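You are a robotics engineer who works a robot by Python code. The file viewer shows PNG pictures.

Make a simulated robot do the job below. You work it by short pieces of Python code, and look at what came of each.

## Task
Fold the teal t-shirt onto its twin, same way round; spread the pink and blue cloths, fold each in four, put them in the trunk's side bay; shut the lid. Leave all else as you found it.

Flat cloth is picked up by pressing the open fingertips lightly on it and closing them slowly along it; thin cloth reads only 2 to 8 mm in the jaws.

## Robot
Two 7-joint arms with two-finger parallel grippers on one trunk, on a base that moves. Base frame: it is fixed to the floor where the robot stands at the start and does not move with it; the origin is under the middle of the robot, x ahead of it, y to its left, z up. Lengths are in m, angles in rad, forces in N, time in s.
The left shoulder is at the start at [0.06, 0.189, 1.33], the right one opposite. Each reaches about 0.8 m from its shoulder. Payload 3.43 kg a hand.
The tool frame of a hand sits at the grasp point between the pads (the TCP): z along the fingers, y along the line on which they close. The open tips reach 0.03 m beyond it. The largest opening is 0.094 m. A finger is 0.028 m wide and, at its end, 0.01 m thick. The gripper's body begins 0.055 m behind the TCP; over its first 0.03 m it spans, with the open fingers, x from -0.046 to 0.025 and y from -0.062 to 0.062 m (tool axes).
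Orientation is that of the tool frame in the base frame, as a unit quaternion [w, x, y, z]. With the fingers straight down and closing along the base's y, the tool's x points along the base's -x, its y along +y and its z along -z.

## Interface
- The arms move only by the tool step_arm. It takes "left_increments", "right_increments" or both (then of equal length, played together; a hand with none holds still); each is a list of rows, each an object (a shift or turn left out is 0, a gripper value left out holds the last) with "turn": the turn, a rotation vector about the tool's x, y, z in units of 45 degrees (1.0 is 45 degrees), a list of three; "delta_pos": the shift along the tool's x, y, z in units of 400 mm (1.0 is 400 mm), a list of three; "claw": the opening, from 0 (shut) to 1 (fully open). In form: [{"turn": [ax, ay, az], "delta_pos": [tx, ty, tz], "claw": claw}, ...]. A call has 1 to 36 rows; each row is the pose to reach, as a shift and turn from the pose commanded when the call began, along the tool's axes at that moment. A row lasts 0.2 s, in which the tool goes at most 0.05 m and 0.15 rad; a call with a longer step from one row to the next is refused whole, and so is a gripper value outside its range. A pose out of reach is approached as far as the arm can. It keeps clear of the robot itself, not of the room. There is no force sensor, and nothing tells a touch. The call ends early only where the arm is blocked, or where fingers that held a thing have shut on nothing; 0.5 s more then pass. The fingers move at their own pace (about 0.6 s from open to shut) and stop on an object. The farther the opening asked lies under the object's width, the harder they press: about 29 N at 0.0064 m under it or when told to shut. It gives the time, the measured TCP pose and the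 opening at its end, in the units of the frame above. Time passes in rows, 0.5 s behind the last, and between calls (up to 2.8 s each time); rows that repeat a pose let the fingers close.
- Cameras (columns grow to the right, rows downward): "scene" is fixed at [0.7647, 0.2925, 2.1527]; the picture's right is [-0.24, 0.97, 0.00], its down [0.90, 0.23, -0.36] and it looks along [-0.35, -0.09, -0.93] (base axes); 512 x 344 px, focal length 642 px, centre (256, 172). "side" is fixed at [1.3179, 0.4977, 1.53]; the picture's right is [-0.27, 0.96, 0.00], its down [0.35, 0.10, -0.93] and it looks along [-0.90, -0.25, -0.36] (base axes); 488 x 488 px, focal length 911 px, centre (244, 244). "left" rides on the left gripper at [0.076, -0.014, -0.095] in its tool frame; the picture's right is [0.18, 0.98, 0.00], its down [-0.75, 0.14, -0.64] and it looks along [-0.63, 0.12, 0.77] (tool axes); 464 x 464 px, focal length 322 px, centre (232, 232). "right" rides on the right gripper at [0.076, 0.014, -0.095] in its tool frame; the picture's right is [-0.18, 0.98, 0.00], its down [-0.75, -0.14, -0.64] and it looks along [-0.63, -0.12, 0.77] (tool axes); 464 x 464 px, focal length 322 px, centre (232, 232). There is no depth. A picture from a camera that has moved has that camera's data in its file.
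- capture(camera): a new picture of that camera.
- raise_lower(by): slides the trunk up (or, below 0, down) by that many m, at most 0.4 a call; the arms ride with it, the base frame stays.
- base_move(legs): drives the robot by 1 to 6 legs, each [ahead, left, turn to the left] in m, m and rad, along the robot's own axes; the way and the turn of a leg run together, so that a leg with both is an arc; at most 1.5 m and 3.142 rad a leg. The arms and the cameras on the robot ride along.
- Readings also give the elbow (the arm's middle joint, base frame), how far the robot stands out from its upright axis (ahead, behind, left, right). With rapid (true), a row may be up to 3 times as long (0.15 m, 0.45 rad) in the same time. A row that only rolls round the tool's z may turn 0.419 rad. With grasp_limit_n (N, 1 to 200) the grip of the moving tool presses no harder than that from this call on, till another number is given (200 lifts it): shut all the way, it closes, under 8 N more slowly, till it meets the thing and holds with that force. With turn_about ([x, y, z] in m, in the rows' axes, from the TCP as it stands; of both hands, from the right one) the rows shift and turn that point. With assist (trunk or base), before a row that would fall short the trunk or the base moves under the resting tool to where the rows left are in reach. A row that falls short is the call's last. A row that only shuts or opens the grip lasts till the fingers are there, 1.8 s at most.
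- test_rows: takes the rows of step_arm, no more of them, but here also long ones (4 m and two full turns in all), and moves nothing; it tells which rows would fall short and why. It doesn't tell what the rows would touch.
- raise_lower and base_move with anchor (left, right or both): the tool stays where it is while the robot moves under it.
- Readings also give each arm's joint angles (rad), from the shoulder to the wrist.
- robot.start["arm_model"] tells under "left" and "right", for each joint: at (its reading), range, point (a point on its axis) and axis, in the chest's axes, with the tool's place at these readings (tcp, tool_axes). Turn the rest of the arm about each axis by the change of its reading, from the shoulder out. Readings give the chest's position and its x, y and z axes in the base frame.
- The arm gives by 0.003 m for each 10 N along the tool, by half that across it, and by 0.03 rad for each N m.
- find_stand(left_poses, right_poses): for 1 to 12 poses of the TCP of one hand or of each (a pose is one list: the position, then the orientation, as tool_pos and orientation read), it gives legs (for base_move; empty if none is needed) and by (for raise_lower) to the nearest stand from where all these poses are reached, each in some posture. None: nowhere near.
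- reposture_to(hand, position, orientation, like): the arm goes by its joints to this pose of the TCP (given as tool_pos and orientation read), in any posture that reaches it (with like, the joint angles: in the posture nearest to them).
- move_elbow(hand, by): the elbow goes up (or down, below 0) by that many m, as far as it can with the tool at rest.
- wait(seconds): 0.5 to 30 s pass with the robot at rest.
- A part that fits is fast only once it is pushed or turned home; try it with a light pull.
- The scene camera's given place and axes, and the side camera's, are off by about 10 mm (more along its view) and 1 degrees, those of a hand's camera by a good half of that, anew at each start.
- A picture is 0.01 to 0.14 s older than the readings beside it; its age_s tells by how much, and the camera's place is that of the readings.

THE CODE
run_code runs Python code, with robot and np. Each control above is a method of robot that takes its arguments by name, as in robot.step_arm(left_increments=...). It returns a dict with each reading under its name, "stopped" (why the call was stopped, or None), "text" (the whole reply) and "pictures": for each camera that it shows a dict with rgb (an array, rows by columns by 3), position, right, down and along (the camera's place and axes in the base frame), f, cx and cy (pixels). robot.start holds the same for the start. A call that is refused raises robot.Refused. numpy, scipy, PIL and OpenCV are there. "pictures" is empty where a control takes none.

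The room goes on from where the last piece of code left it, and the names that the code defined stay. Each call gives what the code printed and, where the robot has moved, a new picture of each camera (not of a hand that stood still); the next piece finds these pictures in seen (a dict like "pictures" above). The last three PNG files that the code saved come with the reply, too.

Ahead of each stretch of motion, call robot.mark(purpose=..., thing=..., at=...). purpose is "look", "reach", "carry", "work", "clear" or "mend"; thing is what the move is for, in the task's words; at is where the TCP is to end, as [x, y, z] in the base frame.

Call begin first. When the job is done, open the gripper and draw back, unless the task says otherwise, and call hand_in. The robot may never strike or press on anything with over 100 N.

Request:
begin()

```text
The code runs in /workdir/runs/start0.
time: 0.0
left_tool_pos: [0.2648, 0.3843, 1.2525]
left_orientation: [-0.003, -0.002, 1.0, 0.001]
left_grip_width: 0.094
left_joint angles: [0.757, 0.119, 0.035, 2.267, -0.009, 0.721, -0.749]
left_elbow: [0.117, 0.242, 1.639]
right_tool_pos: [0.2875, 0.0225, 1.2584]
right_orientation: [0.002, 0.002, 1.0, 0.002]
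right_grip_width: 0.094
right_joint angles: [-0.747, 0.112, 0.155, 2.094, 0.002, 0.775, 0.75]
right_elbow: [0.1279, -0.1261, 1.632]
trunk travel left (down, up): [-0.902, 0.088]
robot x, y, heading: [0.0001, -0.0012, 0.002]
stands out: [0.34, 0.23, 0.44, 0.28]
chest position: [0.0008, 0.0015, 1.3297]
chest axes: [[1.0, 0.0, -0.0006], [0.0, 1.0, -0.001], [0.0006, 0.001, 1.0]]
at 0 s; pictures: scene, right, left, side
```

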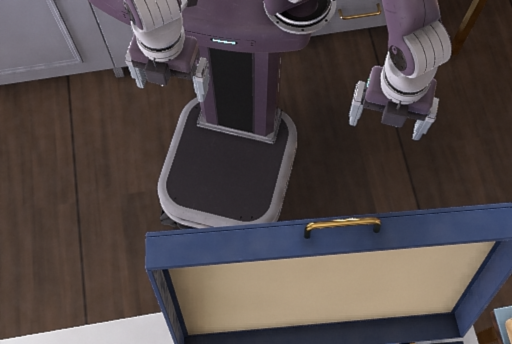

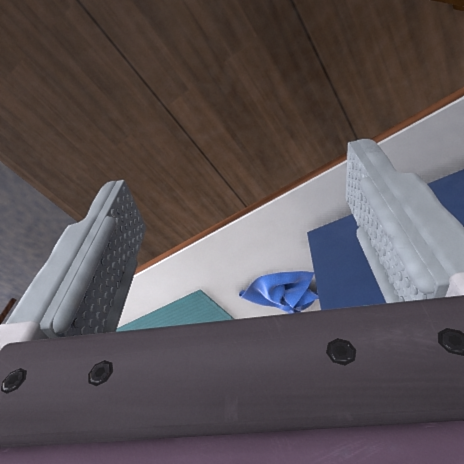

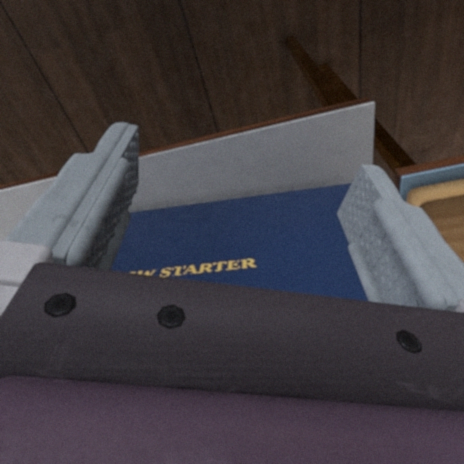

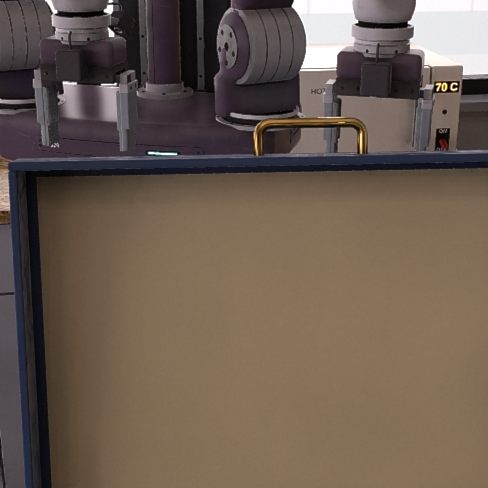

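```python
import json, pprint
s=robot.start
print(s.keys())
for k,v in s.items():
    if k not in('pictures','text'): print(k, v)
for c,p in s['pictures'].items():
    print(c,{k:(v if k!='rgb' else v.shape) for k,v in p.items()})
print([m for m in dir(robot) if not m.startswith('_')])
from PIL import Image
import os
print(os.getcwd(), os.listdir('.'))
```

```text
dict_keys(['stopped', 'text', 'time', 'left_tool_pos', 'left_orientation', 'left_grip_width', 'left_joint angles', 'left_elbow', 'right_tool_pos', 'right_orientation', 'right_grip_width', 'right_joint angles', 'right_elbow', 'trunk travel left (down, up)', 'robot x, y, heading', 'stands out', 'chest position', 'chest axes', 'pictures', 'arm_model'])
stopped None
time 0.0
left_tool_pos [0.2648, 0.3843, 1.2525]
left_orientation [-0.003, -0.002, 1.0, 0.001]
left_grip_width 0.094
left_joint angles [0.757, 0.119, 0.035, 2.267, -0.009, 0.721, -0.749]
left_elbow [0.117, 0.242, 1.639]
right_tool_pos [0.2875, 0.0225, 1.2584]
right_orientation [0.002, 0.002, 1.0, 0.002]
right_grip_width 0.094
right_joint angles [-0.747, 0.112, 0.155, 2.094, 0.002, 0.775, 0.75]
right_elbow [0.1279, -0.1261, 1.632]
trunk travel left (down, up) [-0.902, 0.088]
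robot x, y, heading [0.0001, -0.0012, 0.002]
stands out [0.34, 0.23, 0.44, 0.28]
chest position [0.0008, 0.0015, 1.3297]
chest axes [[1.0, 0.0, -0.0006], [0.0, 1.0, -0.001], [0.0006, 0.001, 1.0]]
arm_model {'left': {'at': [0.75677, 0.11956, 0.0356, 2.26771, -0.00803, 0.72012, -0.74787], 'range': [[-2.25147, 2.25147], [-0.31416, 2.70526], [-0.45379, 1.65806], [0.03491, 2.56563], [-2.86234, 2.86234], [-2.00713, 0.95993], [-3.00197, 3.00197]], 'point': [[0.0593, 0.1876, -0.0994], [0.0593, 0.1875, 0.0006], [0.0729, 0.2004, 0.1583], [0.1156, 0.2406, 0.3098], [0.176, 0.2977, 0.2676], [0.2642, 0.381, 0.1293], [0.2639, 0.3812, 0.0593]], 'axis': [[-0.0006, -0.001, 1.0], [-0.6866, 0.7271, 0.0003], [-0.6866, 0.7271, 0.0003], [-0.6866, 0.7271, 0.0003], [-0.4791, -0.4528, 0.7519], [-0.6821, 0.7312, 0.0057], [0.0041, -0.0039, 1.0]], 'slides': [False, False, False, False, False, False, False], 'tcp': [0.2633, 0.3818, -0.0757], 'tool_axes': [[-1.0, -0.0028, 0.0041], [-0.0027, 1.0, 0.0039], [-0.0041, 0.0039, -1.0]]}, 'right': {'at': [-0.74665, 0.11205, 0.15499, 2.0944, 0.00105, 0.77493, 0.74997], 'range': [[-2.25147, 2.25147], [-0.31416, 2.70526], [-0.45379, 1.65806], [0.03491, 2.56563], [-2.86234, 2.86234], [-2.00713, 0.95993], [-3.00197, 3.00197]], 'point': [[0.0593, -0.19, -0.0998], [0.0593, -0.1901, 0.0002], [0.0722, -0.1782, 0.158], [0.1274, -0.1272, 0.3021], [0.1902, -0.0691, 0.2651], [0.2853, 0.0189, 0.1345], [0.2855, 0.0193, 0.0645]], 'axis': [[0.0006, 0.001, -1.0], [-0.6792, 0.734, 0.0003], [-0.6792, 0.734, 0.0003], [-0.6792, 0.734, 0.0003], [0.5167, 0.4785, -0.71], [-0.6786, 0.7345, 0.0011], [0.0039, 0.0051, -1.0]], 'slides': [False, False, False, False, False, False, False], 'tcp': [0.2861, 0.02, -0.0705], 'tool_axes': [[-1.0, 0.004, -0.0039], [0.004, 1.0, 0.0052], [0.0039, 0.0051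, -1.0]]}}
scene {'position': array([0.7647, 0.2925, 2.1527]), 'right': array([-0.2429,  0.9701,  0.    ]), 'down': array([ 0.9034,  0.2262, -0.3642]), 'along': array([-0.3533, -0.0885, -0.9313]), 'f': 641.9, 'cx': 256.0, 'cy': 172.0, 'age_s': 0.055, 'rgb': (344, 512, 3)}
right {'position': array([0.2103, 0.0364, 1.3534]), 'right': array([0.1881, 0.9822, 0.0027]), 'down': array([ 0.7507, -0.1456,  0.6444]), 'along': array([ 0.6333, -0.1191, -0.7647]), 'f': 321.7, 'cx': 232.0, 'cy': 232.0, 'age_s': 0.032, 'rgb': (464, 464, 3)}
left {'position': array([0.1897, 0.3693, 1.3475]), 'right': array([-0.1867,  0.9824,  0.0015]), 'down': array([0.7561, 0.1427, 0.6387]), 'along': array([ 0.6273,  0.1204, -0.7695]), 'f': 321.7, 'cx': 232.0, 'cy': 232.0, 'age_s': 0.047, 'rgb': (464, 464, 3)}
side {'position': array([1.3179, 0.4977, 1.53  ]), 'right': array([-0.2681,  0.9634,  0.    ]), 'down': array([ 0.3493,  0.0972, -0.932 ]), 'along': array([-0.8978, -0.2499, -0.3626]), 'f': 910.6, 'cx': 244.0, 'cy': 244.0, 'age_s': 0.061, 'rgb': (488, 488, 3)}
['Refused', 'start']
/workdir/runs/start0 ['now.json', '.link', '.new', '.mark', '.shown', 'printed.txt', 'pics']
at 0 s; pictures: none, as the robot has not moved
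```

```python
import cv2
from scipy.spatial.transform import Rotation as R
def save(img,name,scale=2,rot=False):
    im=np.ascontiguousarray(img)
    if rot: im=im[::-1,::-1]
    im=cv2.resize(np.ascontiguousarray(im),None,fx=scale,fy=scale,interpolation=cv2.INTER_CUBIC)
    Image.fromarray(im.astype(np.uint8)).save(name)
def ray(p,u,v):
    d=np.array(p['along'])+(u-p['cx'])/p['f']*np.array(p['right'])+(v-p['cy'])/p['f']*np.array(p['down'])
    return np.array(p['position']),d/np.linalg.norm(d)
def onz(p,u,v,z):
    o,d=ray(p,u,v); t=(z-o[2])/d[2]; return o+t*d
def proj(p,X):
    X=np.atleast_2d(np.array(X,float))-p['position']
    z=X@p['along']
    return np.stack([p['cx']+p['f']*(X@p['right'])/z,p['cy']+p['f']*(X@p['down'])/z],-1)
def tri(obs):
    A=np.zeros((3,3));b=np.zeros(3)
    for p,u,v in obs:
        o,d=ray(p,u,v);M=np.eye(3)-np.outer(d,d);A+=M;b+=M@o
    X=np.linalg.solve(A,b)
    err=[np.linalg.norm(np.cross(X-ray(p,u,v)[0],ray(p,u,v)[1])) for p,u,v in obs]
    return X.round(4),np.round(err,4)
S0=s['pictures']
save(S0['scene']['rgb'],'a.png',2.5)
save(S0['right']['rgb'],'b.png',2)
save(S0['left']['rgb'],'c.png',2)
print(s['text'])
```

```text
time: 0.0
left_tool_pos: [0.2648, 0.3843, 1.2525]
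left_orientation: [-0.003, -0.002, 1.0, 0.001]
left_grip_width: 0.094
left_joint angles: [0.757, 0.119, 0.035, 2.267, -0.009, 0.721, -0.749]
left_elbow: [0.117, 0.242, 1.639]
right_tool_pos: [0.2875, 0.0225, 1.2584]
right_orientation: [0.002, 0.002, 1.0, 0.002]
right_grip_width: 0.094
right_joint angles: [-0.747, 0.112, 0.155, 2.094, 0.002, 0.775, 0.75]
right_elbow: [0.1279, -0.1261, 1.632]
trunk travel left (down, up): [-0.902, 0.088]
robot x, y, heading: [0.0001, -0.0012, 0.002]
stands out: [0.34, 0.23, 0.44, 0.28]
chest position: [0.0008, 0.0015, 1.3297]
chest axes: [[1.0, 0.0, -0.0006], [0.0, 1.0, -0.001], [0.0006, 0.001, 1.0]]
at 0 s; pictures: a.png, b.png, c.png
```

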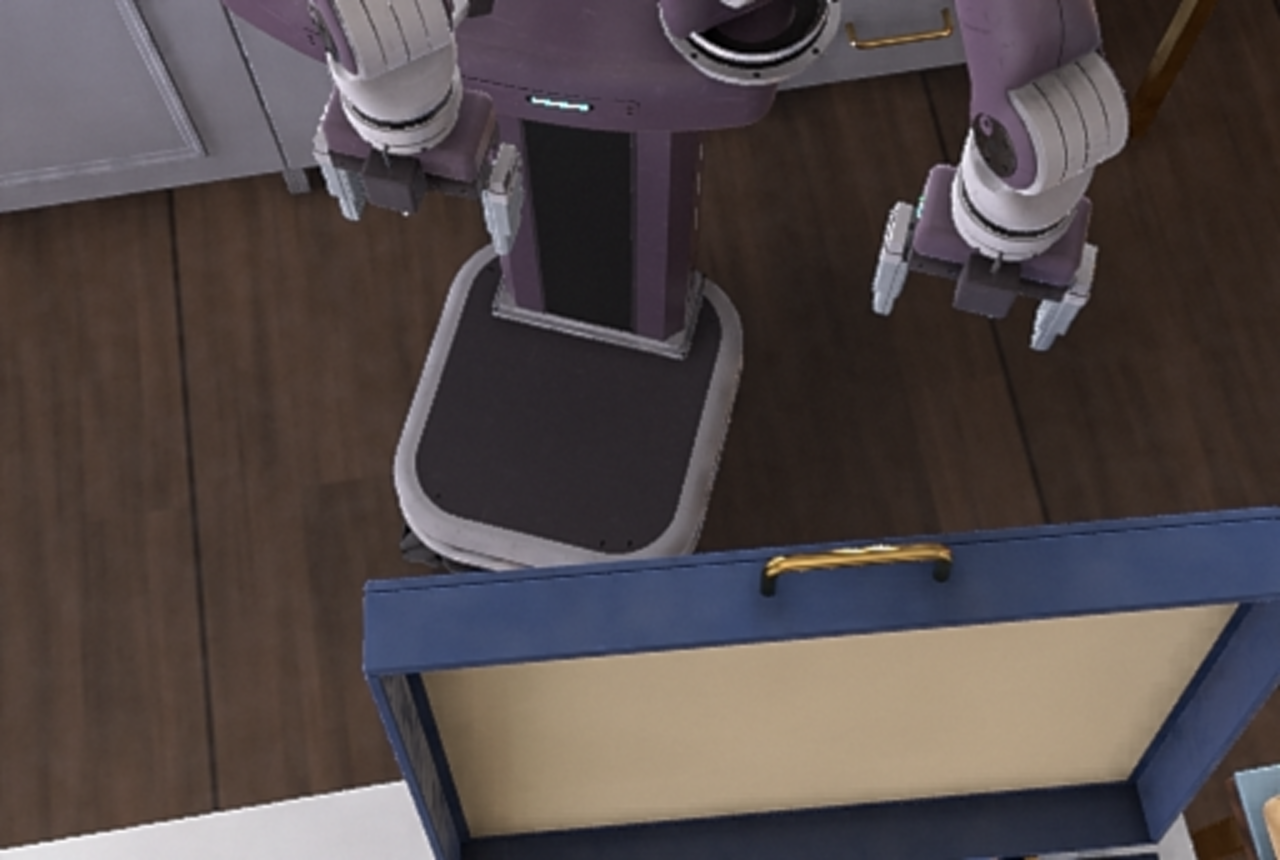

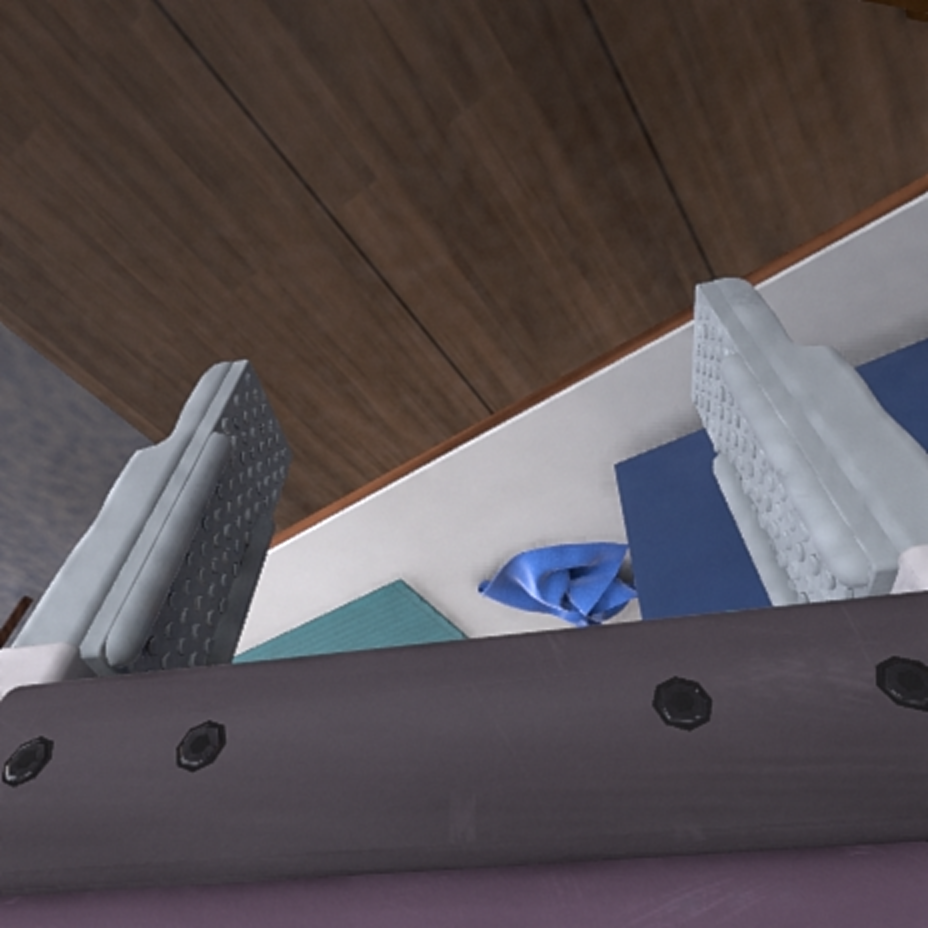

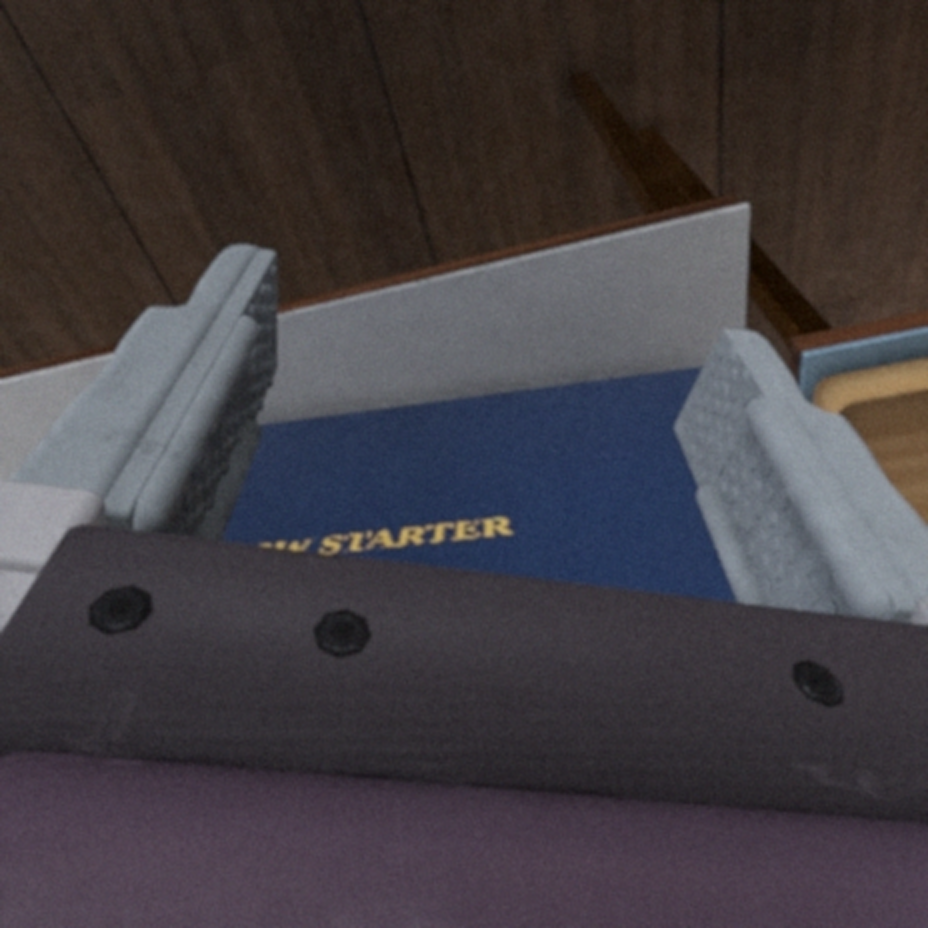

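```python
for z in [0.6,0.7,0.75,0.8,0.85,0.9]:
    print(z)
    print(' scene',onz(S0['scene'],0,850/2.5,z).round(3),onz(S0['scene'],405/2.5,782/2.5,z).round(3), onz(S0['scene'],1182/2.5,815/2.5,z).round(3))
    print(' right',onz(S0['right'],275/2,550/2,z).round(3),onz(S0['right'],928/2,195/2,z).round(3))
    print(' left',onz(S0['left'],0,380/2,z).round(3),onz(S0['left'],748/2,205/2,z).round(3),onz(S0['left'],746/2,320/2,z).round(3))
print('blue tray corner',tri([(S0['scene'],1235/2.5,773/2.5),(S0['left'],803/2,353/2)]))
print('lid corner',tri([(S0['scene'],367/2.5,583/2.5),(S0['side'],9,162)]))
print('handle L',tri([(S0['scene'],768/2.5,592/2.5),(S0['side'],259,156)]))
print('handle R',tri([(S0['scene'],941/2.5,577/2.5),(S0['side'],362,154)]))
save(S0['side']['rgb'],'a.png',2)
```

```text
0.6
 scene [ 0.734 -0.337  0.6  ] [0.581 0.015 0.6  ] [0.432 0.74  0.6  ]
 right [ 0.963 -0.437  0.6  ] [0.542 0.511 0.6  ]
 left [ 0.77  -0.162  0.6  ] [0.365 0.731 0.6  ] [0.498 0.795 0.6  ]
0.7
 scene [ 0.736 -0.296  0.7  ] [0.593 0.033 0.7  ] [0.453 0.711 0.7  ]
 right [ 0.863 -0.374  0.7  ] [0.498 0.448 0.7  ]
 left [ 0.693 -0.091  0.7  ] [0.341 0.683 0.7  ] [0.457 0.738 0.7  ]
0.75
 scene [ 0.737 -0.276  0.75 ] [0.599 0.041 0.75 ] [0.464 0.697 0.75 ]
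 right [ 0.813 -0.343  0.75 ] [0.476 0.416 0.75 ]
 left [ 0.654 -0.055  0.75 ] [0.33  0.659 0.75 ] [0.436 0.709 0.75 ]
0.8
 scene [ 0.738 -0.256  0.8  ] [0.605 0.05  0.8  ] [0.474 0.682 0.8  ]
 right [ 0.763 -0.311  0.8  ] [0.454 0.385 0.8  ]
 left [ 0.615 -0.02   0.8  ] [0.318 0.634 0.8  ] [0.416 0.681 0.8  ]
0.85
 scene [ 0.739 -0.236  0.85 ] [0.611 0.059 0.85 ] [0.485 0.668 0.85 ]
 right [ 0.713 -0.28   0.85 ] [0.432 0.353 0.85 ]
 left [0.576 0.016 0.85 ] [0.306 0.61  0.85 ] [0.395 0.653 0.85 ]
0.9
 scene [ 0.74  -0.215  0.9  ] [0.617 0.068 0.9  ] [0.496 0.653 0.9  ]
 right [ 0.663 -0.249  0.9  ] [0.41  0.322 0.9  ]
 left [0.537 0.051 0.9  ] [0.295 0.586 0.9  ] [0.374 0.624 0.9  ]
blue tray corner (array([0.4297, 0.7229, 0.8246]), array([0.0106, 0.0106]))
lid corner (array([0.5691, 0.0723, 1.2882]), array([0.0141, 0.0141]))
handle L (array([0.5183, 0.2965, 1.2983]), array([0.0066, 0.0066]))
handle R (array([0.4863, 0.3878, 1.2987]), array([0.0059, 0.0059]))
at 0 s; pictures: a.png
```

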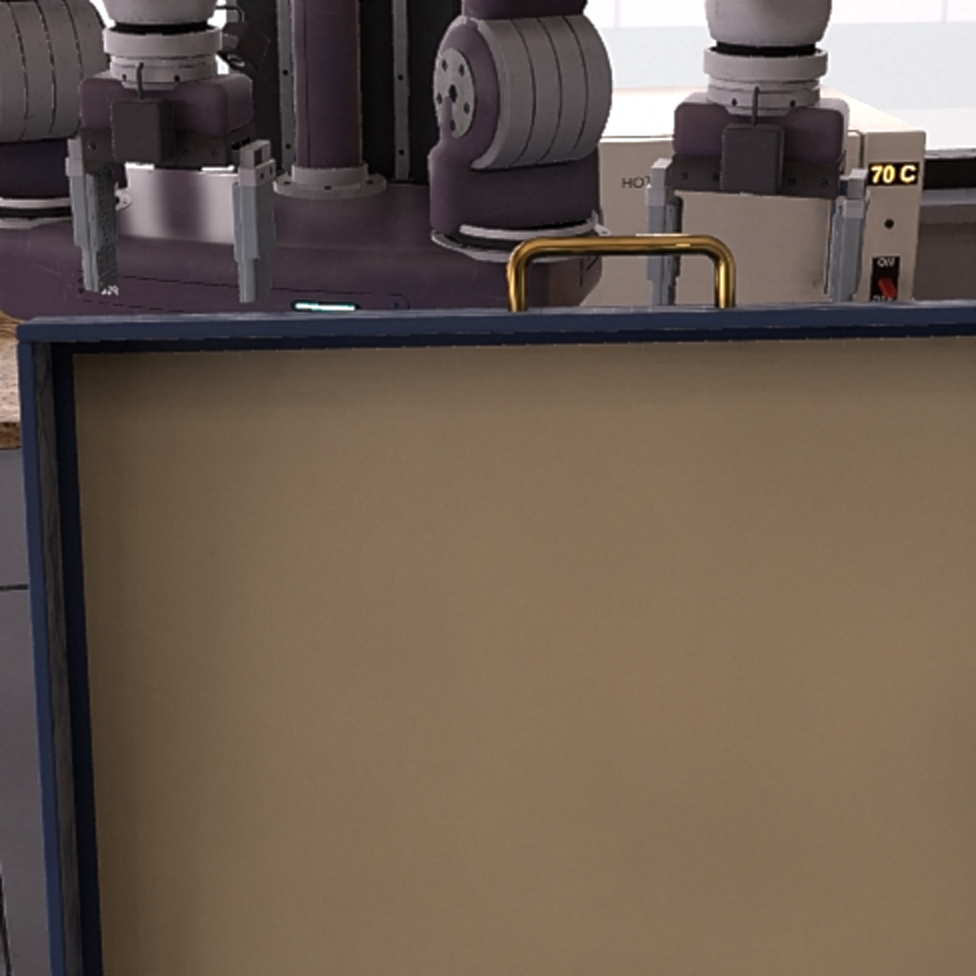

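```python
def q2R(q): return R.from_quat([q[1],q[2],q[3],q[0]])
def R2q(r):
    x=r.as_quat(); return [float(x[3]),float(x[0]),float(x[1]),float(x[2])]
DOWN=R.from_matrix(np.diag([-1.,1,-1]))
def ori(yaw=0,pitch=0,roll=0):
    # degrees; yaw about base z, pitch>0: fingers point forward, roll>0: fingers point to the left (of the yawed frame)
    return R.from_euler('z',yaw,degrees=True)*R.from_euler('y',-pitch,degrees=True)*R.from_euler('x',roll,degrees=True)*DOWN
ST={'last':s}
CMD={}
def sync(r,hands=('left','right')):
    ST['last']=r
    for h in hands:
        CMD[h]=(np.array(r[h+'_tool_pos'],float),q2R(r[h+'_orientation']))
sync(s)
CLAW={'left':1.0,'right':1.0}
def brief(r):
    print('t',r.get('time'),'stopped',r.get('stopped'),'base',r.get('robot x, y, heading'),'chest z',r.get('chest position',[0,0,0])[2])
    for h in('left','right'):
        if h+'_tool_pos' in r:
            print(' ',h,r[h+'_tool_pos'],r[h+'_orientation'],'grip',r[h+'_grip_width'],'q',r[h+'_joint angles'],'cmd',CMD[h][0].round(4))
def interp(start,claw0,wps,step=0.04,rstep=0.12):
    # wps: list of (pos,rot,claw,nmin); returns list of (pos,rot,claw)
    out=[];p0,r0=start;c0=claw0
    for w in wps:
        p1=np.array(w[0],float) if w[0] is not None else p0
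        r1=w[1] if w[1] is not None else r0
        c1=w[2] if len(w)>2 and w[2] is not None else c0
        nmin=w[3] if len(w)>3 else 1
        dv=(r0.inv()*r1).as_rotvec()
        n=max(nmin,int(np.ceil(np.linalg.norm(p1-p0)/step-1e-9)),int(np.ceil(np.linalg.norm(dv)/rstep-1e-9)))
        for i in range(1,n+1):
            t=i/n
            out.append((p0+(p1-p0)*t,r0*R.from_rotvec(dv*t),c0+(c1-c0)*t))
        p0,r0,c0=p1,r1,c1
    return out
def torows(h,poses,start=None):
    p0,r0=start if start is not None else CMD[h]
    rows=[]
    for p,r,c in poses:
        rows.append({'turn':[float(x) for x in (r0.inv()*r).as_rotvec()/(np.pi/4)],'delta_pos':[float(x) for x in r0.inv().apply(p-p0)/0.4],'claw':float(np.clip(c,0,1))})
    return rows
def play(L=None,Rr=None,test=False,quiet=False,**kw):
    P={}
    if L: P['left']=list(L)
    if Rr: P['right']=list(Rr)
    n=max(len(v) for v in P.values())
    for h in P: P[h]+= [P[h][-1]]*(n-len(P[h]))
    if test:
        k=int(np.ceil(n/36)); idx=list(range(n-1,-1,-k))[::-1]
        r=robot.test_rows(**{h+'_increments':torows(h,[P[h][i] for i in idx]) for h in P})
        print(r['text']); return r
    for i in range(0,n,36):
        r=robot.step_arm(**{h+'_increments':torows(h,P[h][i:i+36]) for h in P},**kw)
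        ST['last']=r
        for h in P:
            p,rr,c=P[h][min(i+35,n-1)]; CMD[h]=(p,rr); CLAW[h]=c
        if r['stopped']:
            print('STOPPED',r['text']); sync(r,list(P)); break
    if not quiet: brief(r)
    return r
def path(h,wps,**k): return interp(CMD[h],CLAW[h],wps,**k)
def move(h,wps,test=False,step=0.04,rstep=0.12,**kw):
    P=path(h,wps,step=step,rstep=rstep)
    return play(L=P if h=='left' else None,Rr=P if h=='right' else None,test=test,**kw)
move('right',[((0.45,-0.25,1.45),ori(10,20))],test=True)
```

```text
right hand would fall short: row 7, 8, 9, 10 (row 7: joint 6 at its end (1 is at the shoulder); short by 0.019 m and 0.017 rad; the last pose is in reach with the trunk moved by 0.05 m; with assist the robot looks for a place from which the rows are in reach)
at 0 s; pictures: scene, side
```

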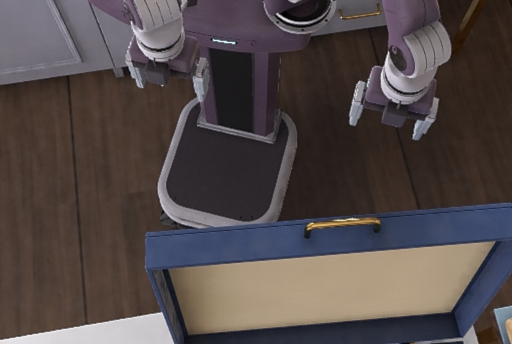

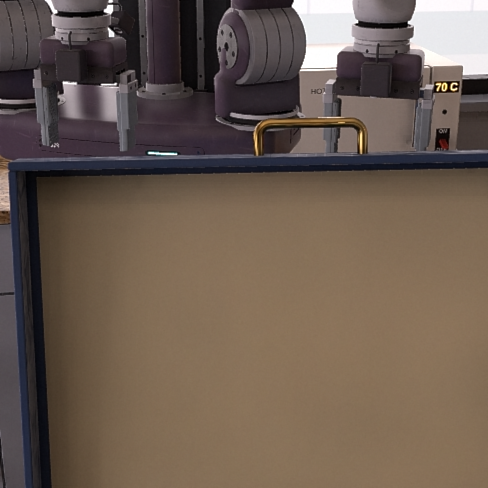

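```python
from scipy.optimize import least_squares
AM=s['arm_model']
def fk(h,q,all_=False):
    m=AM[h]; Rm=np.eye(3); t=np.zeros(3); pts=[]
    for i in range(7):
        a=np.array(m['axis'][i]);a/=np.linalg.norm(a);p=np.array(m['point'][i])
        pts.append(Rm@p+t)
        Ri=R.from_rotvec(a*(q[i]-m['at'][i])).as_matrix()
        t=Rm@(p-Ri@p)+t; Rm=Rm@Ri
    pos=Rm@np.array(m['tcp'])+t
    rot=R.from_matrix(Rm@np.array(m['tool_axes']).T)
    return (pos,rot,np.array(pts)) if all_ else (pos,rot)
def ik(h,pos,rot,q0=None,margin=0.03):
    # pos, rot in the chest's axes
    m=AM[h]; rg=np.array(m['range']); lo=rg[:,0]+margin; hi=rg[:,1]-margin
    q0=np.clip(np.array(m['at'] if q0 is None else q0,float),lo+1e-4,hi-1e-4)
    def f(q):
        p,r=fk(h,q); return np.r_[p-pos,0.3*(r*rot.inv()).as_rotvec(),0.002*(q-q0)]
    o=least_squares(f,q0,bounds=(lo,hi),max_nfev=60)
    e=f(o.x); return o.x,np.linalg.norm(e[:3]),np.linalg.norm(e[3:6])/0.3
print(fk('right',s['right_joint angles'])[0]+s['chest position'])
move('right',[((0.45,-0.25,1.42),ori(10,25))],test=True)
```

```text
[0.28683375 0.02177176 1.25929928]
every row is in reach
at 0 s; pictures: scene, side
```

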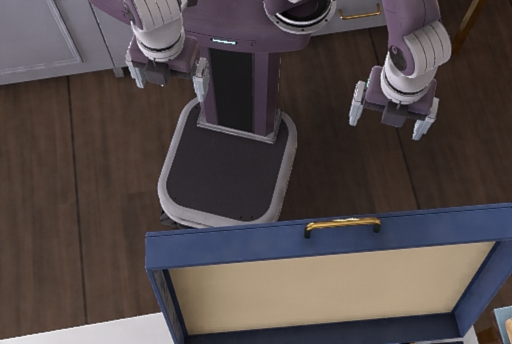

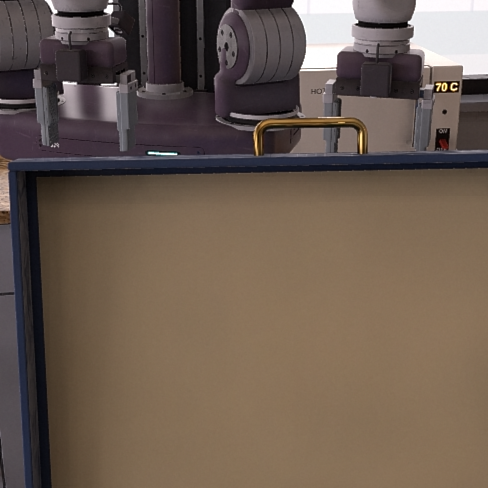

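```python
robot.mark(purpose='look',thing='table with the t-shirt, cloths and trunk',at=[0.45,-0.25,1.42])
r=move('right',[((0.45,-0.25,1.42),ori(5,25))])
print(r['pictures'].keys())
PICS={}
def grab(h,name=None,scale=2,file='a.png',rot=False):
    p=robot.capture(camera=h)['pictures'][h]
    if name: PICS[name]=p
    if file: save(p['rgb'],file,scale,rot)
    return p
grab('right','o1');
```

```text
t 2.9 stopped None base [0.0001, -0.0012, 0.002] chest z 1.3298
  left [0.2649, 0.3833, 1.2529] [-0.003, -0.002, 1.0, 0.001] grip 0.094 q [0.757, 0.12, 0.035, 2.267, -0.007, 0.723, -0.749] cmd [0.2648 0.3843 1.2525]
  right [0.4498, -0.2514, 1.4203] [0.215, -0.044, 0.976, 0.007] grip 0.094 q [0.227, 0.024, -0.01, 1.831, 0.166, 0.885, -0.394] cmd [ 0.45 -0.25  1.42]
dict_keys([])
at 3 s; pictures: scene, right, side, a.png
```

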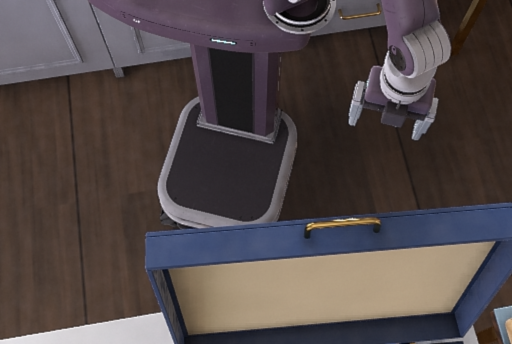

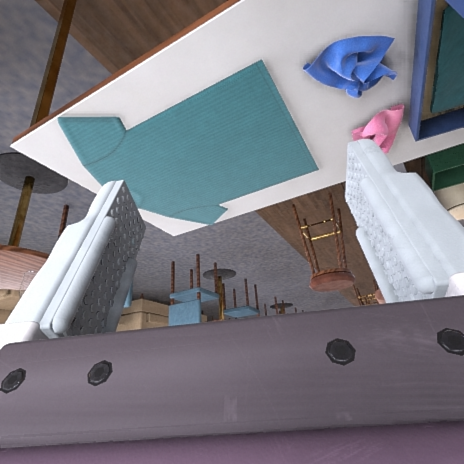

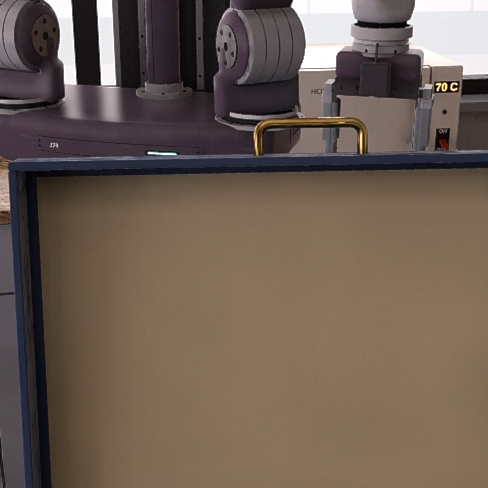

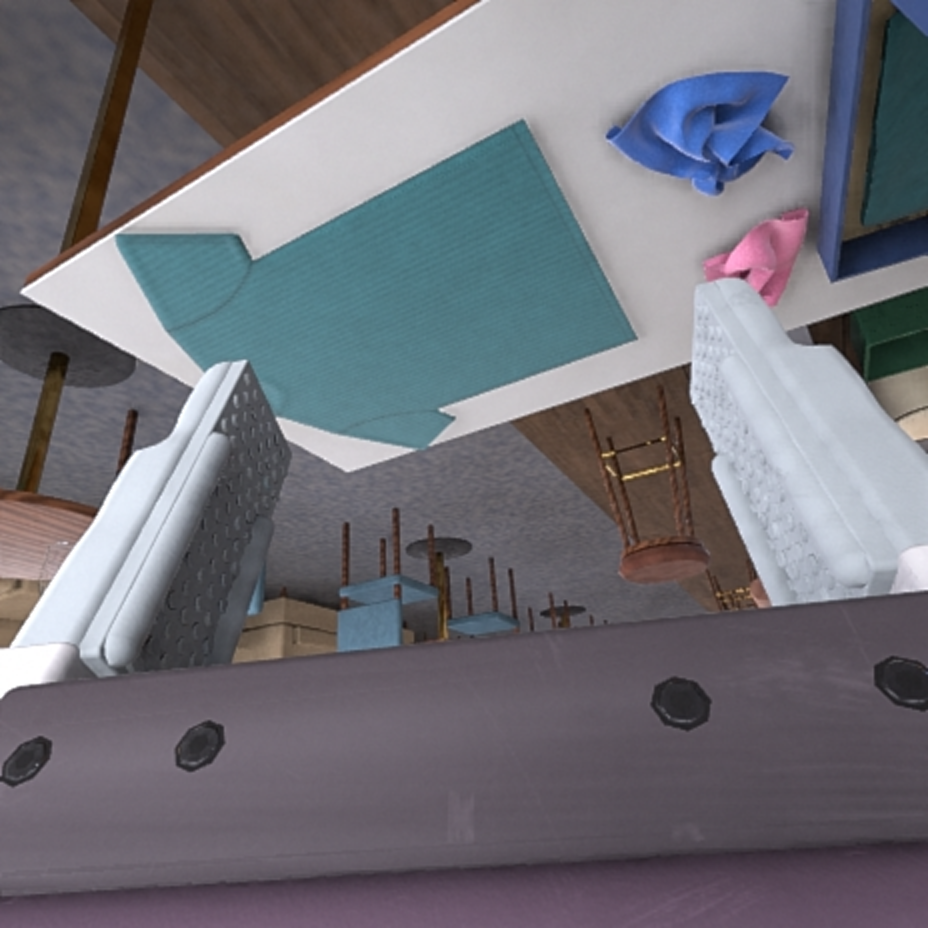

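```python
p=PICS['o1']
print('shirt corner',tri([(S0['right'],401/2,579/2),(p,524/2,120/2)]))
print('blue tip',tri([(S0['right'],479/2,590/2),(p,607/2,135/2)]))
for z in (0.76,0.78,0.8):
    print(z,[onz(p,u/2,v/2,z).round(3)[:2] for u,v in [(485,0),(20,291),(348,472),(928,285),(524,120),(637,339),(117,235),(833,281)]])
print('floor',[onz(p,u/2,v/2,0).round(2)[:2] for u,v in [(60,345),(587,408),(661,386),(134,410),(345,522),(395,508),(440,546),(515,420),(810,325),(860,330)]])
```

```text
shirt corner (array([ 0.8481, -0.1687,  0.8006]), array([0.0004, 0.0004]))
blue tip (array([ 0.8751, -0.0702,  0.8109]), array([0.0015, 0.0015]))
0.76 [array([ 0.737, -0.205]), array([ 1.067, -0.94 ]), array([ 1.82 , -0.613]), array([1.297, 0.555]), array([ 0.879, -0.164]), array([1.367, 0.054]), array([ 0.982, -0.737]), array([1.257, 0.372])]
0.78 [array([ 0.726, -0.206]), array([ 1.046, -0.921]), array([ 1.778, -0.603]), array([1.27 , 0.532]), array([ 0.864, -0.166]), array([1.338, 0.045]), array([ 0.964, -0.724]), array([1.231, 0.355])]
0.8 [array([ 0.715, -0.207]), array([ 1.026, -0.902]), array([ 1.737, -0.592]), array([1.243, 0.51 ]), array([ 0.849, -0.168]), array([1.309, 0.037]), array([ 0.946, -0.71 ]), array([1.205, 0.338])]
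floor [array([ 2.12, -1.73]), array([2.97, 0.23]), array([2.84, 0.54]), array([ 2.59, -1.72]), array([ 4.12, -1.2 ]), array([ 3.96, -0.85]), array([ 4.77, -0.67]), array([ 3.01, -0.11]), array([2.49, 1.05]), array([2.56, 1.28])]
at 3 s; pictures: none, as the robot has not moved
```

```python
TH=np.radians(24.1); ZT=0.80
U=np.array([np.cos(TH),np.sin(TH),0]);V=np.array([-np.sin(TH),np.cos(TH),0])
def W(u,v,z): return u*U+v*V+np.array([0,0,z])
def T(X): X=np.array(X,float); return np.array([X@U,X@V,X[2]])
def rect(p,u0,u1,v0,v1,z=None,res=0.002,file='a.png',grid=0.1,marks=None,ret=False):
    # picture up = +u, picture left = +v
    z=ZT if z is None else z
    us=np.arange(u1,u0,-res);vs=np.arange(v1,v0,-res)
    VV,UU=np.meshgrid(vs,us)
    X=UU[...,None]*U+VV[...,None]*V+np.array([0,0,z])
    D=X-p['position'];zz=D@p['along']
    mx=(p['cx']+p['f']*(D@p['right'])/zz-0.5).astype(np.float32);my=(p['cy']+p['f']*(D@p['down'])/zz-0.5).astype(np.float32)
    mx[zz<=0.01]=-10
    im=cv2.remap(np.ascontiguousarray(p['rgb']),mx,my,cv2.INTER_CUBIC)
    raw=im.copy()
    if grid:
        ov=im.copy()
        for u in np.arange(np.ceil(u0/grid)*grid,u1,grid):
            y=int(round((u1-u)/res));cv2.line(ov,(0,y),(im.shape[1],y),(255,255,0),1)
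        for v in np.arange(np.ceil(v0/grid)*grid,v1,grid):
            x=int(round((v1-v)/res));cv2.line(ov,(x,0),(x,im.shape[0]),(255,255,0),1)
        im=cv2.addWeighted(ov,0.3,im,0.7,0)
        for u in np.arange(np.ceil(u0/grid)*grid,u1,grid):
            y=int(round((u1-u)/res));cv2.putText(im,'%.2f'%u,(2,y-2),0,0.4,(255,0,0),1)
        for v in np.arange(np.ceil(v0/grid)*grid,v1,grid):
            x=int(round((v1-v)/res));cv2.putText(im,'%.2f'%v,(x+2,12),0,0.4,(255,0,0),1)
    for m in marks or []:
        cv2.drawMarker(im,(int(round((v1-m[1])/res)),int(round((u1-m[0])/res))),(255,0,0),cv2.MARKER_CROSS,10,1)
    if file: Image.fromarray(im).save(file)
    if ret: return raw
rect(PICS['o1'],0.45,1.5,-1.35,0.15,res=0.00125)
for u,v in [(485,0),(20,291),(348,472),(928,285),(524,120),(637,339),(117,235),(833,281)]: print(T(onz(p,u/2,v/2,ZT)).round(3))
```

```text
[ 0.568 -0.481  0.8  ]
[ 0.568 -1.242  0.8  ]
[ 1.344 -1.25   0.8  ]
[ 1.343 -0.042  0.8  ]
[ 0.706 -0.5    0.8  ]
[ 1.21  -0.501  0.8  ]
[ 0.573 -1.034  0.8  ]
[ 1.238 -0.184  0.8  ]
at 3 s; pictures: a.png
```

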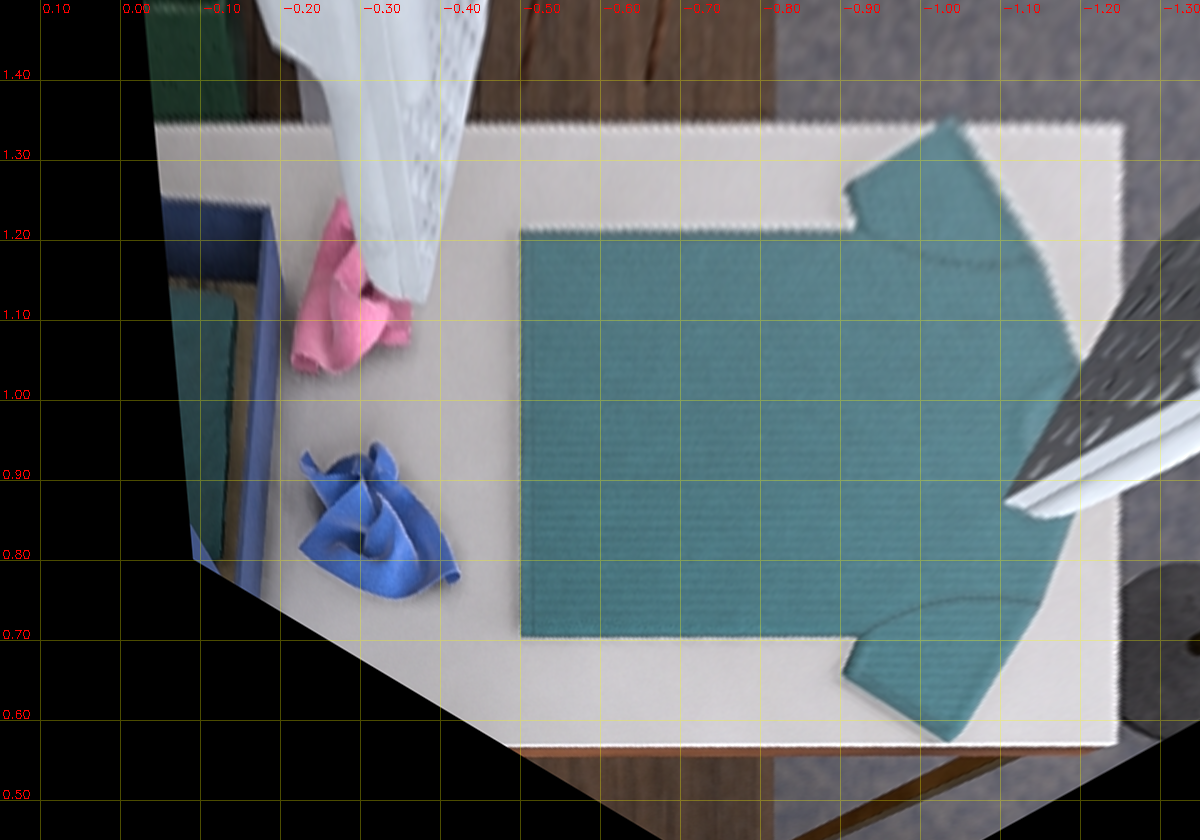

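```python
print(ST['last']['stands out'])
sc=robot.capture(camera='scene')['pictures']['scene']; sd=robot.capture(camera='side')['pictures']['side']
save(sc['rgb'],'a.png',2.5); save(sd['rgb'],'b.png',2)
for z in (0.1,0.2,0.3):
    print(z,[onz(sc,u/2.5,v/2.5,z).round(3)[:2] for u,v in [(395,470),(540,570),(695,550),(742,330),(455,280),(495,315),(685,358),(705,275)]])
print('led',tri([(sc,224,42),(sd,162,153)]))
print('chest bottom front',[onz(sc,u/2.5,v/2.5,z).round(3) for u,v in [(560,123)] for z in (1.1,1.15,1.2)])
print('leg foot',T(onz(S0['left'],580/2,78/2,0)))
```

```text
[0.48, 0.23, 0.44, 0.32]
0.1 [array([ 0.124, -0.212]), array([0.212, 0.017]), array([0.135, 0.21 ]), array([-0.196,  0.2  ]), array([-0.173, -0.214]), array([-0.134, -0.144]), array([-0.134,  0.132]), array([-0.267,  0.13 ])]
0.2 [array([ 0.155, -0.187]), array([0.239, 0.031]), array([0.166, 0.214]), array([-0.149,  0.205]), array([-0.127, -0.19 ]), array([-0.09 , -0.122]), array([-0.09,  0.14]), array([-0.217,  0.138])]
0.3 [array([ 0.186, -0.163]), array([0.266, 0.044]), array([0.196, 0.218]), array([-0.102,  0.209]), array([-0.081, -0.165]), array([-0.046, -0.101]), array([-0.047,  0.148]), array([-0.166,  0.146])]
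led (array([0.1838, 0.0778, 1.1952]), array([0.0116, 0.0116]))
chest bottom front [array([0.137, 0.072, 1.1  ]), array([0.167, 0.083, 1.15 ]), array([0.196, 0.093, 1.2  ])]
leg foot [0.57459744 0.41897636 0.        ]
at 3 s; pictures: a.png, b.png
```

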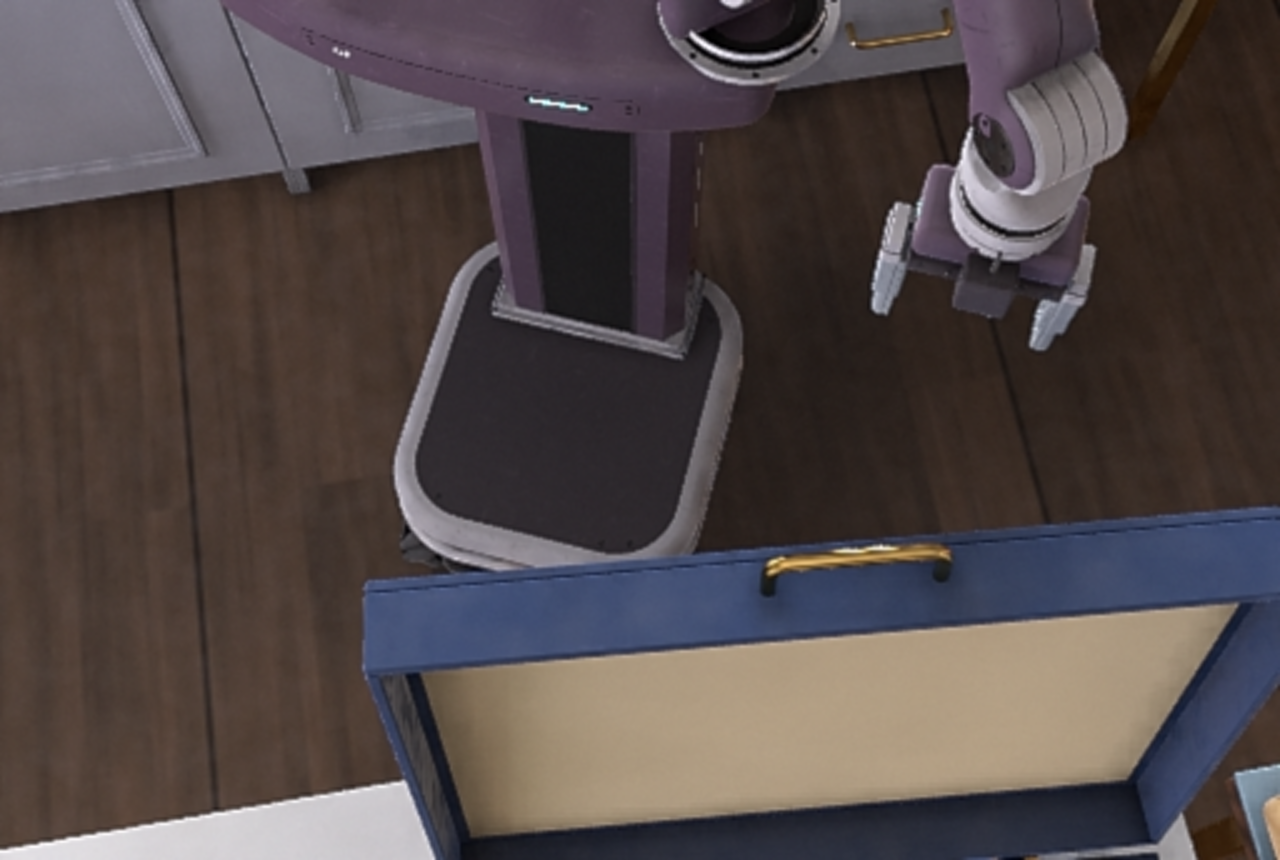

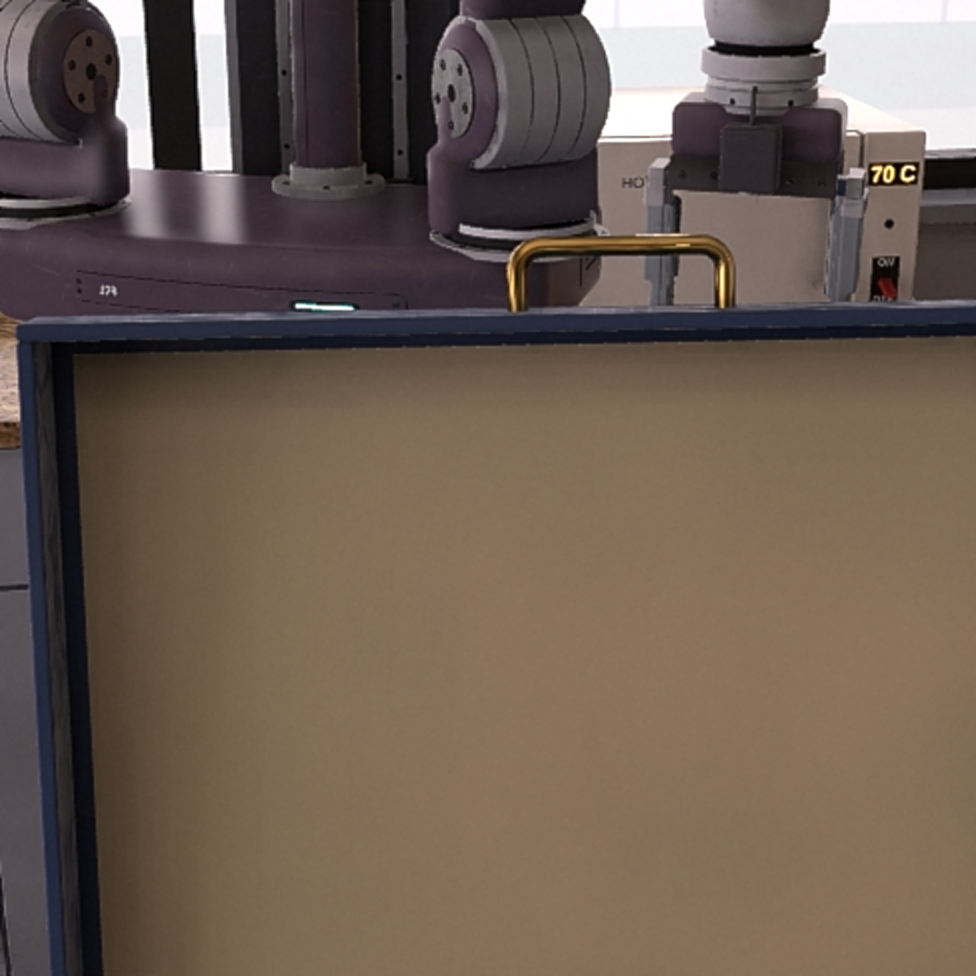

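```python
rect(sc,-0.8,1.0,-1.4,0.8,z=0,res=0.003,file='a.png',grid=0.2)
rect(S0['right'],-0.4,2.0,-2.6,0.6,z=0,res=0.004,file='b.png',grid=0.2)
rect(PICS['o1'],0,4.0,-3.4,1.0,z=0,res=0.005,file='c.png',grid=0.5)
```

```text
at 3 s; pictures: a.png, b.png, c.png
```

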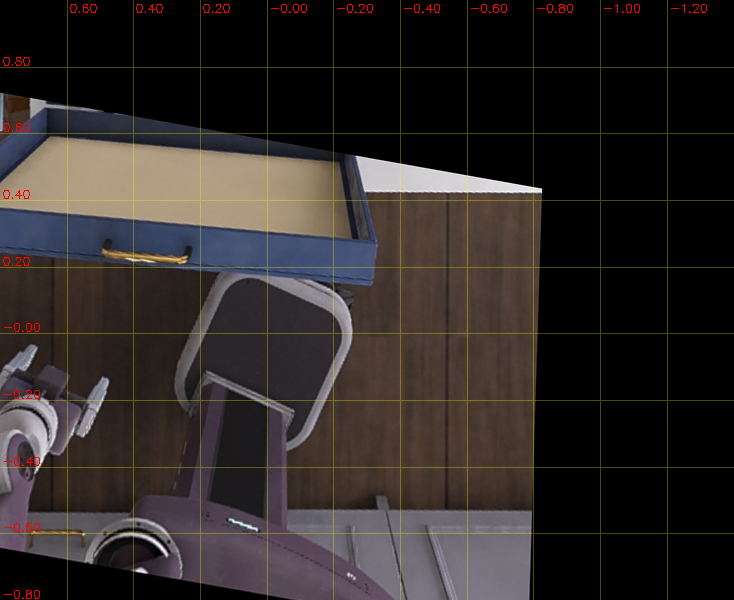

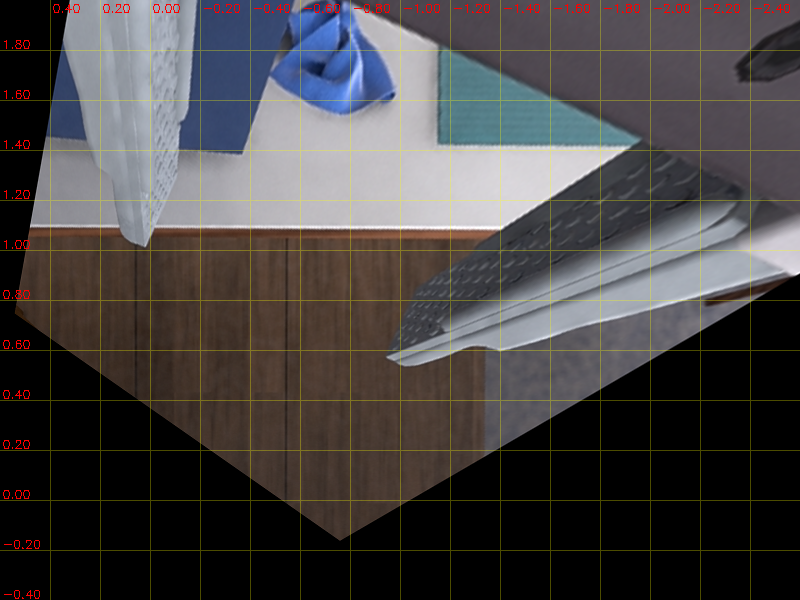

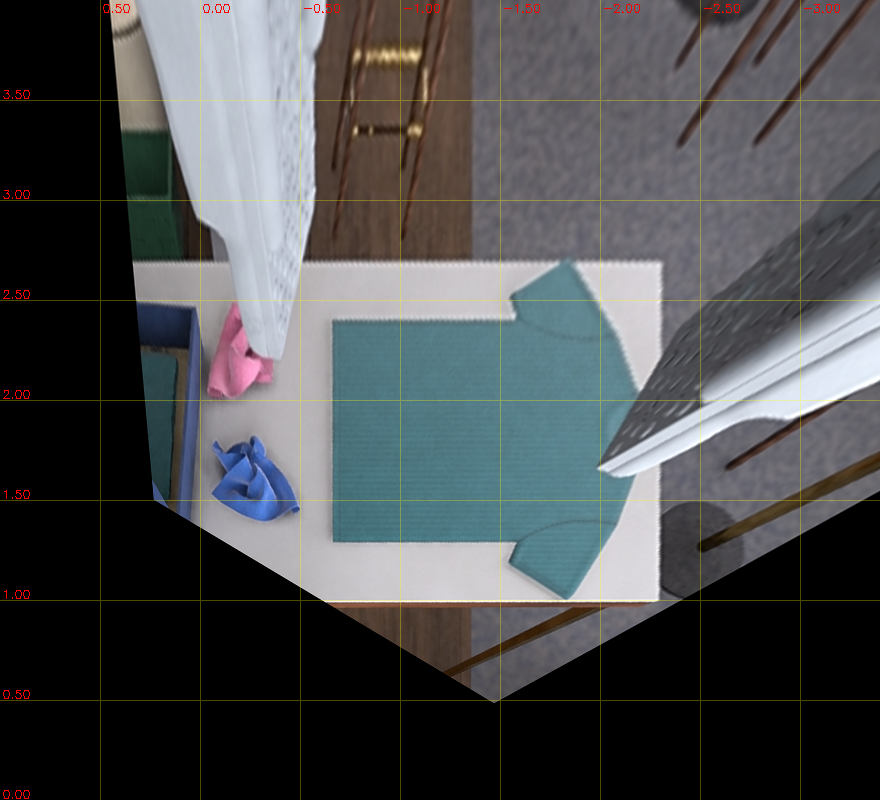

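```python
def base_now():
    return np.array(ST['last']['robot x, y, heading'],float)
def legs_to(targets,b=None):
    # targets: (u,v,heading in deg relative to the table's u)
    b=base_now() if b is None else b; legs=[]
    for u,v,hd in targets:
        X=W(u,v,0)[:2];h=TH+np.radians(hd)
        dth=(h-b[2]+np.pi)%(2*np.pi)-np.pi
        c,s_=np.cos(b[2]),np.sin(b[2]);d=np.array([[c,s_],[-s_,c]])@(X-b[:2])
        if abs(dth)>1e-4:
            Vm=np.array([[np.sin(dth),-(1-np.cos(dth))],[1-np.cos(dth),np.sin(dth)]])/dth
            d=np.linalg.solve(Vm,d)
        legs.append([float(d[0]),float(d[1]),float(dth)]); b=np.array([X[0],X[1],h])
    return legs
def where():
    b=base_now(); t=T([b[0],b[1],0]); print('base u,v,hd',t[:2].round(3),round(np.degrees(b[2]-TH),1),'chest z',ST['last']['chest position'][2])
    for h in('left','right'): print(' ',h,'uvz',T(ST['last'][h+'_tool_pos']).round(4),'grip',ST['last'][h+'_grip_width'])
def drive(targets,**k):
    legs=legs_to(targets); print(np.round(legs,3))
    r=robot.base_move(legs=legs,**k); sync(r); print(r['stopped']); where(); return r
def tori(yaw=0,pitch=0,roll=0): return ori(np.degrees(TH)+yaw,pitch,roll)
robot.mark(purpose='reach',thing='teal t-shirt',at=[float(x) for x in W(0.78,-1.07,1.42)])
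r=drive([(0.10,-0.68,0),(0.33,-0.82,0)])
print(r['text'])
```

```text
[[ 0.241 -0.648  0.419]
 [ 0.23  -0.14   0.   ]]
None
base u,v,hd [ 0.339 -0.823] 0.8 chest z 1.3298
  left uvz [ 0.6002 -0.4348  1.2529] grip 0.094
  right uvz [ 0.7954 -1.0664  1.4196] grip 0.094
time: 8.8
left_tool_pos: [0.7254, -0.1518, 1.2529]
left_orientation: [-0.004, -0.217, 0.976, 0.0]
left_grip_width: 0.094
left_joint angles: [0.756, 0.12, 0.035, 2.267, -0.009, 0.723, -0.749]
left_elbow: [0.6489, -0.3421, 1.639]
right_tool_pos: [1.1615, -0.6487, 1.4196]
right_orientation: [0.206, -0.254, 0.943, 0.056]
right_grip_width: 0.094
right_joint angles: [0.229, 0.028, -0.01, 1.829, 0.171, 0.89, -0.398]
right_elbow: [0.8201, -0.748, 1.6472]
trunk travel left (down, up): [-0.902, 0.088]
robot x, y, heading: [0.646, -0.6131, 0.435]
stands out: [0.48, 0.25, 0.44, 0.32]
chest position: [0.6477, -0.6105, 1.3298]
chest axes: [[0.9063, 0.4225, -0.002], [-0.4225, 0.9063, 0.0004], [0.0019, 0.0005, 1.0]]
at 9 s; pictures: scene, right, left, side
```

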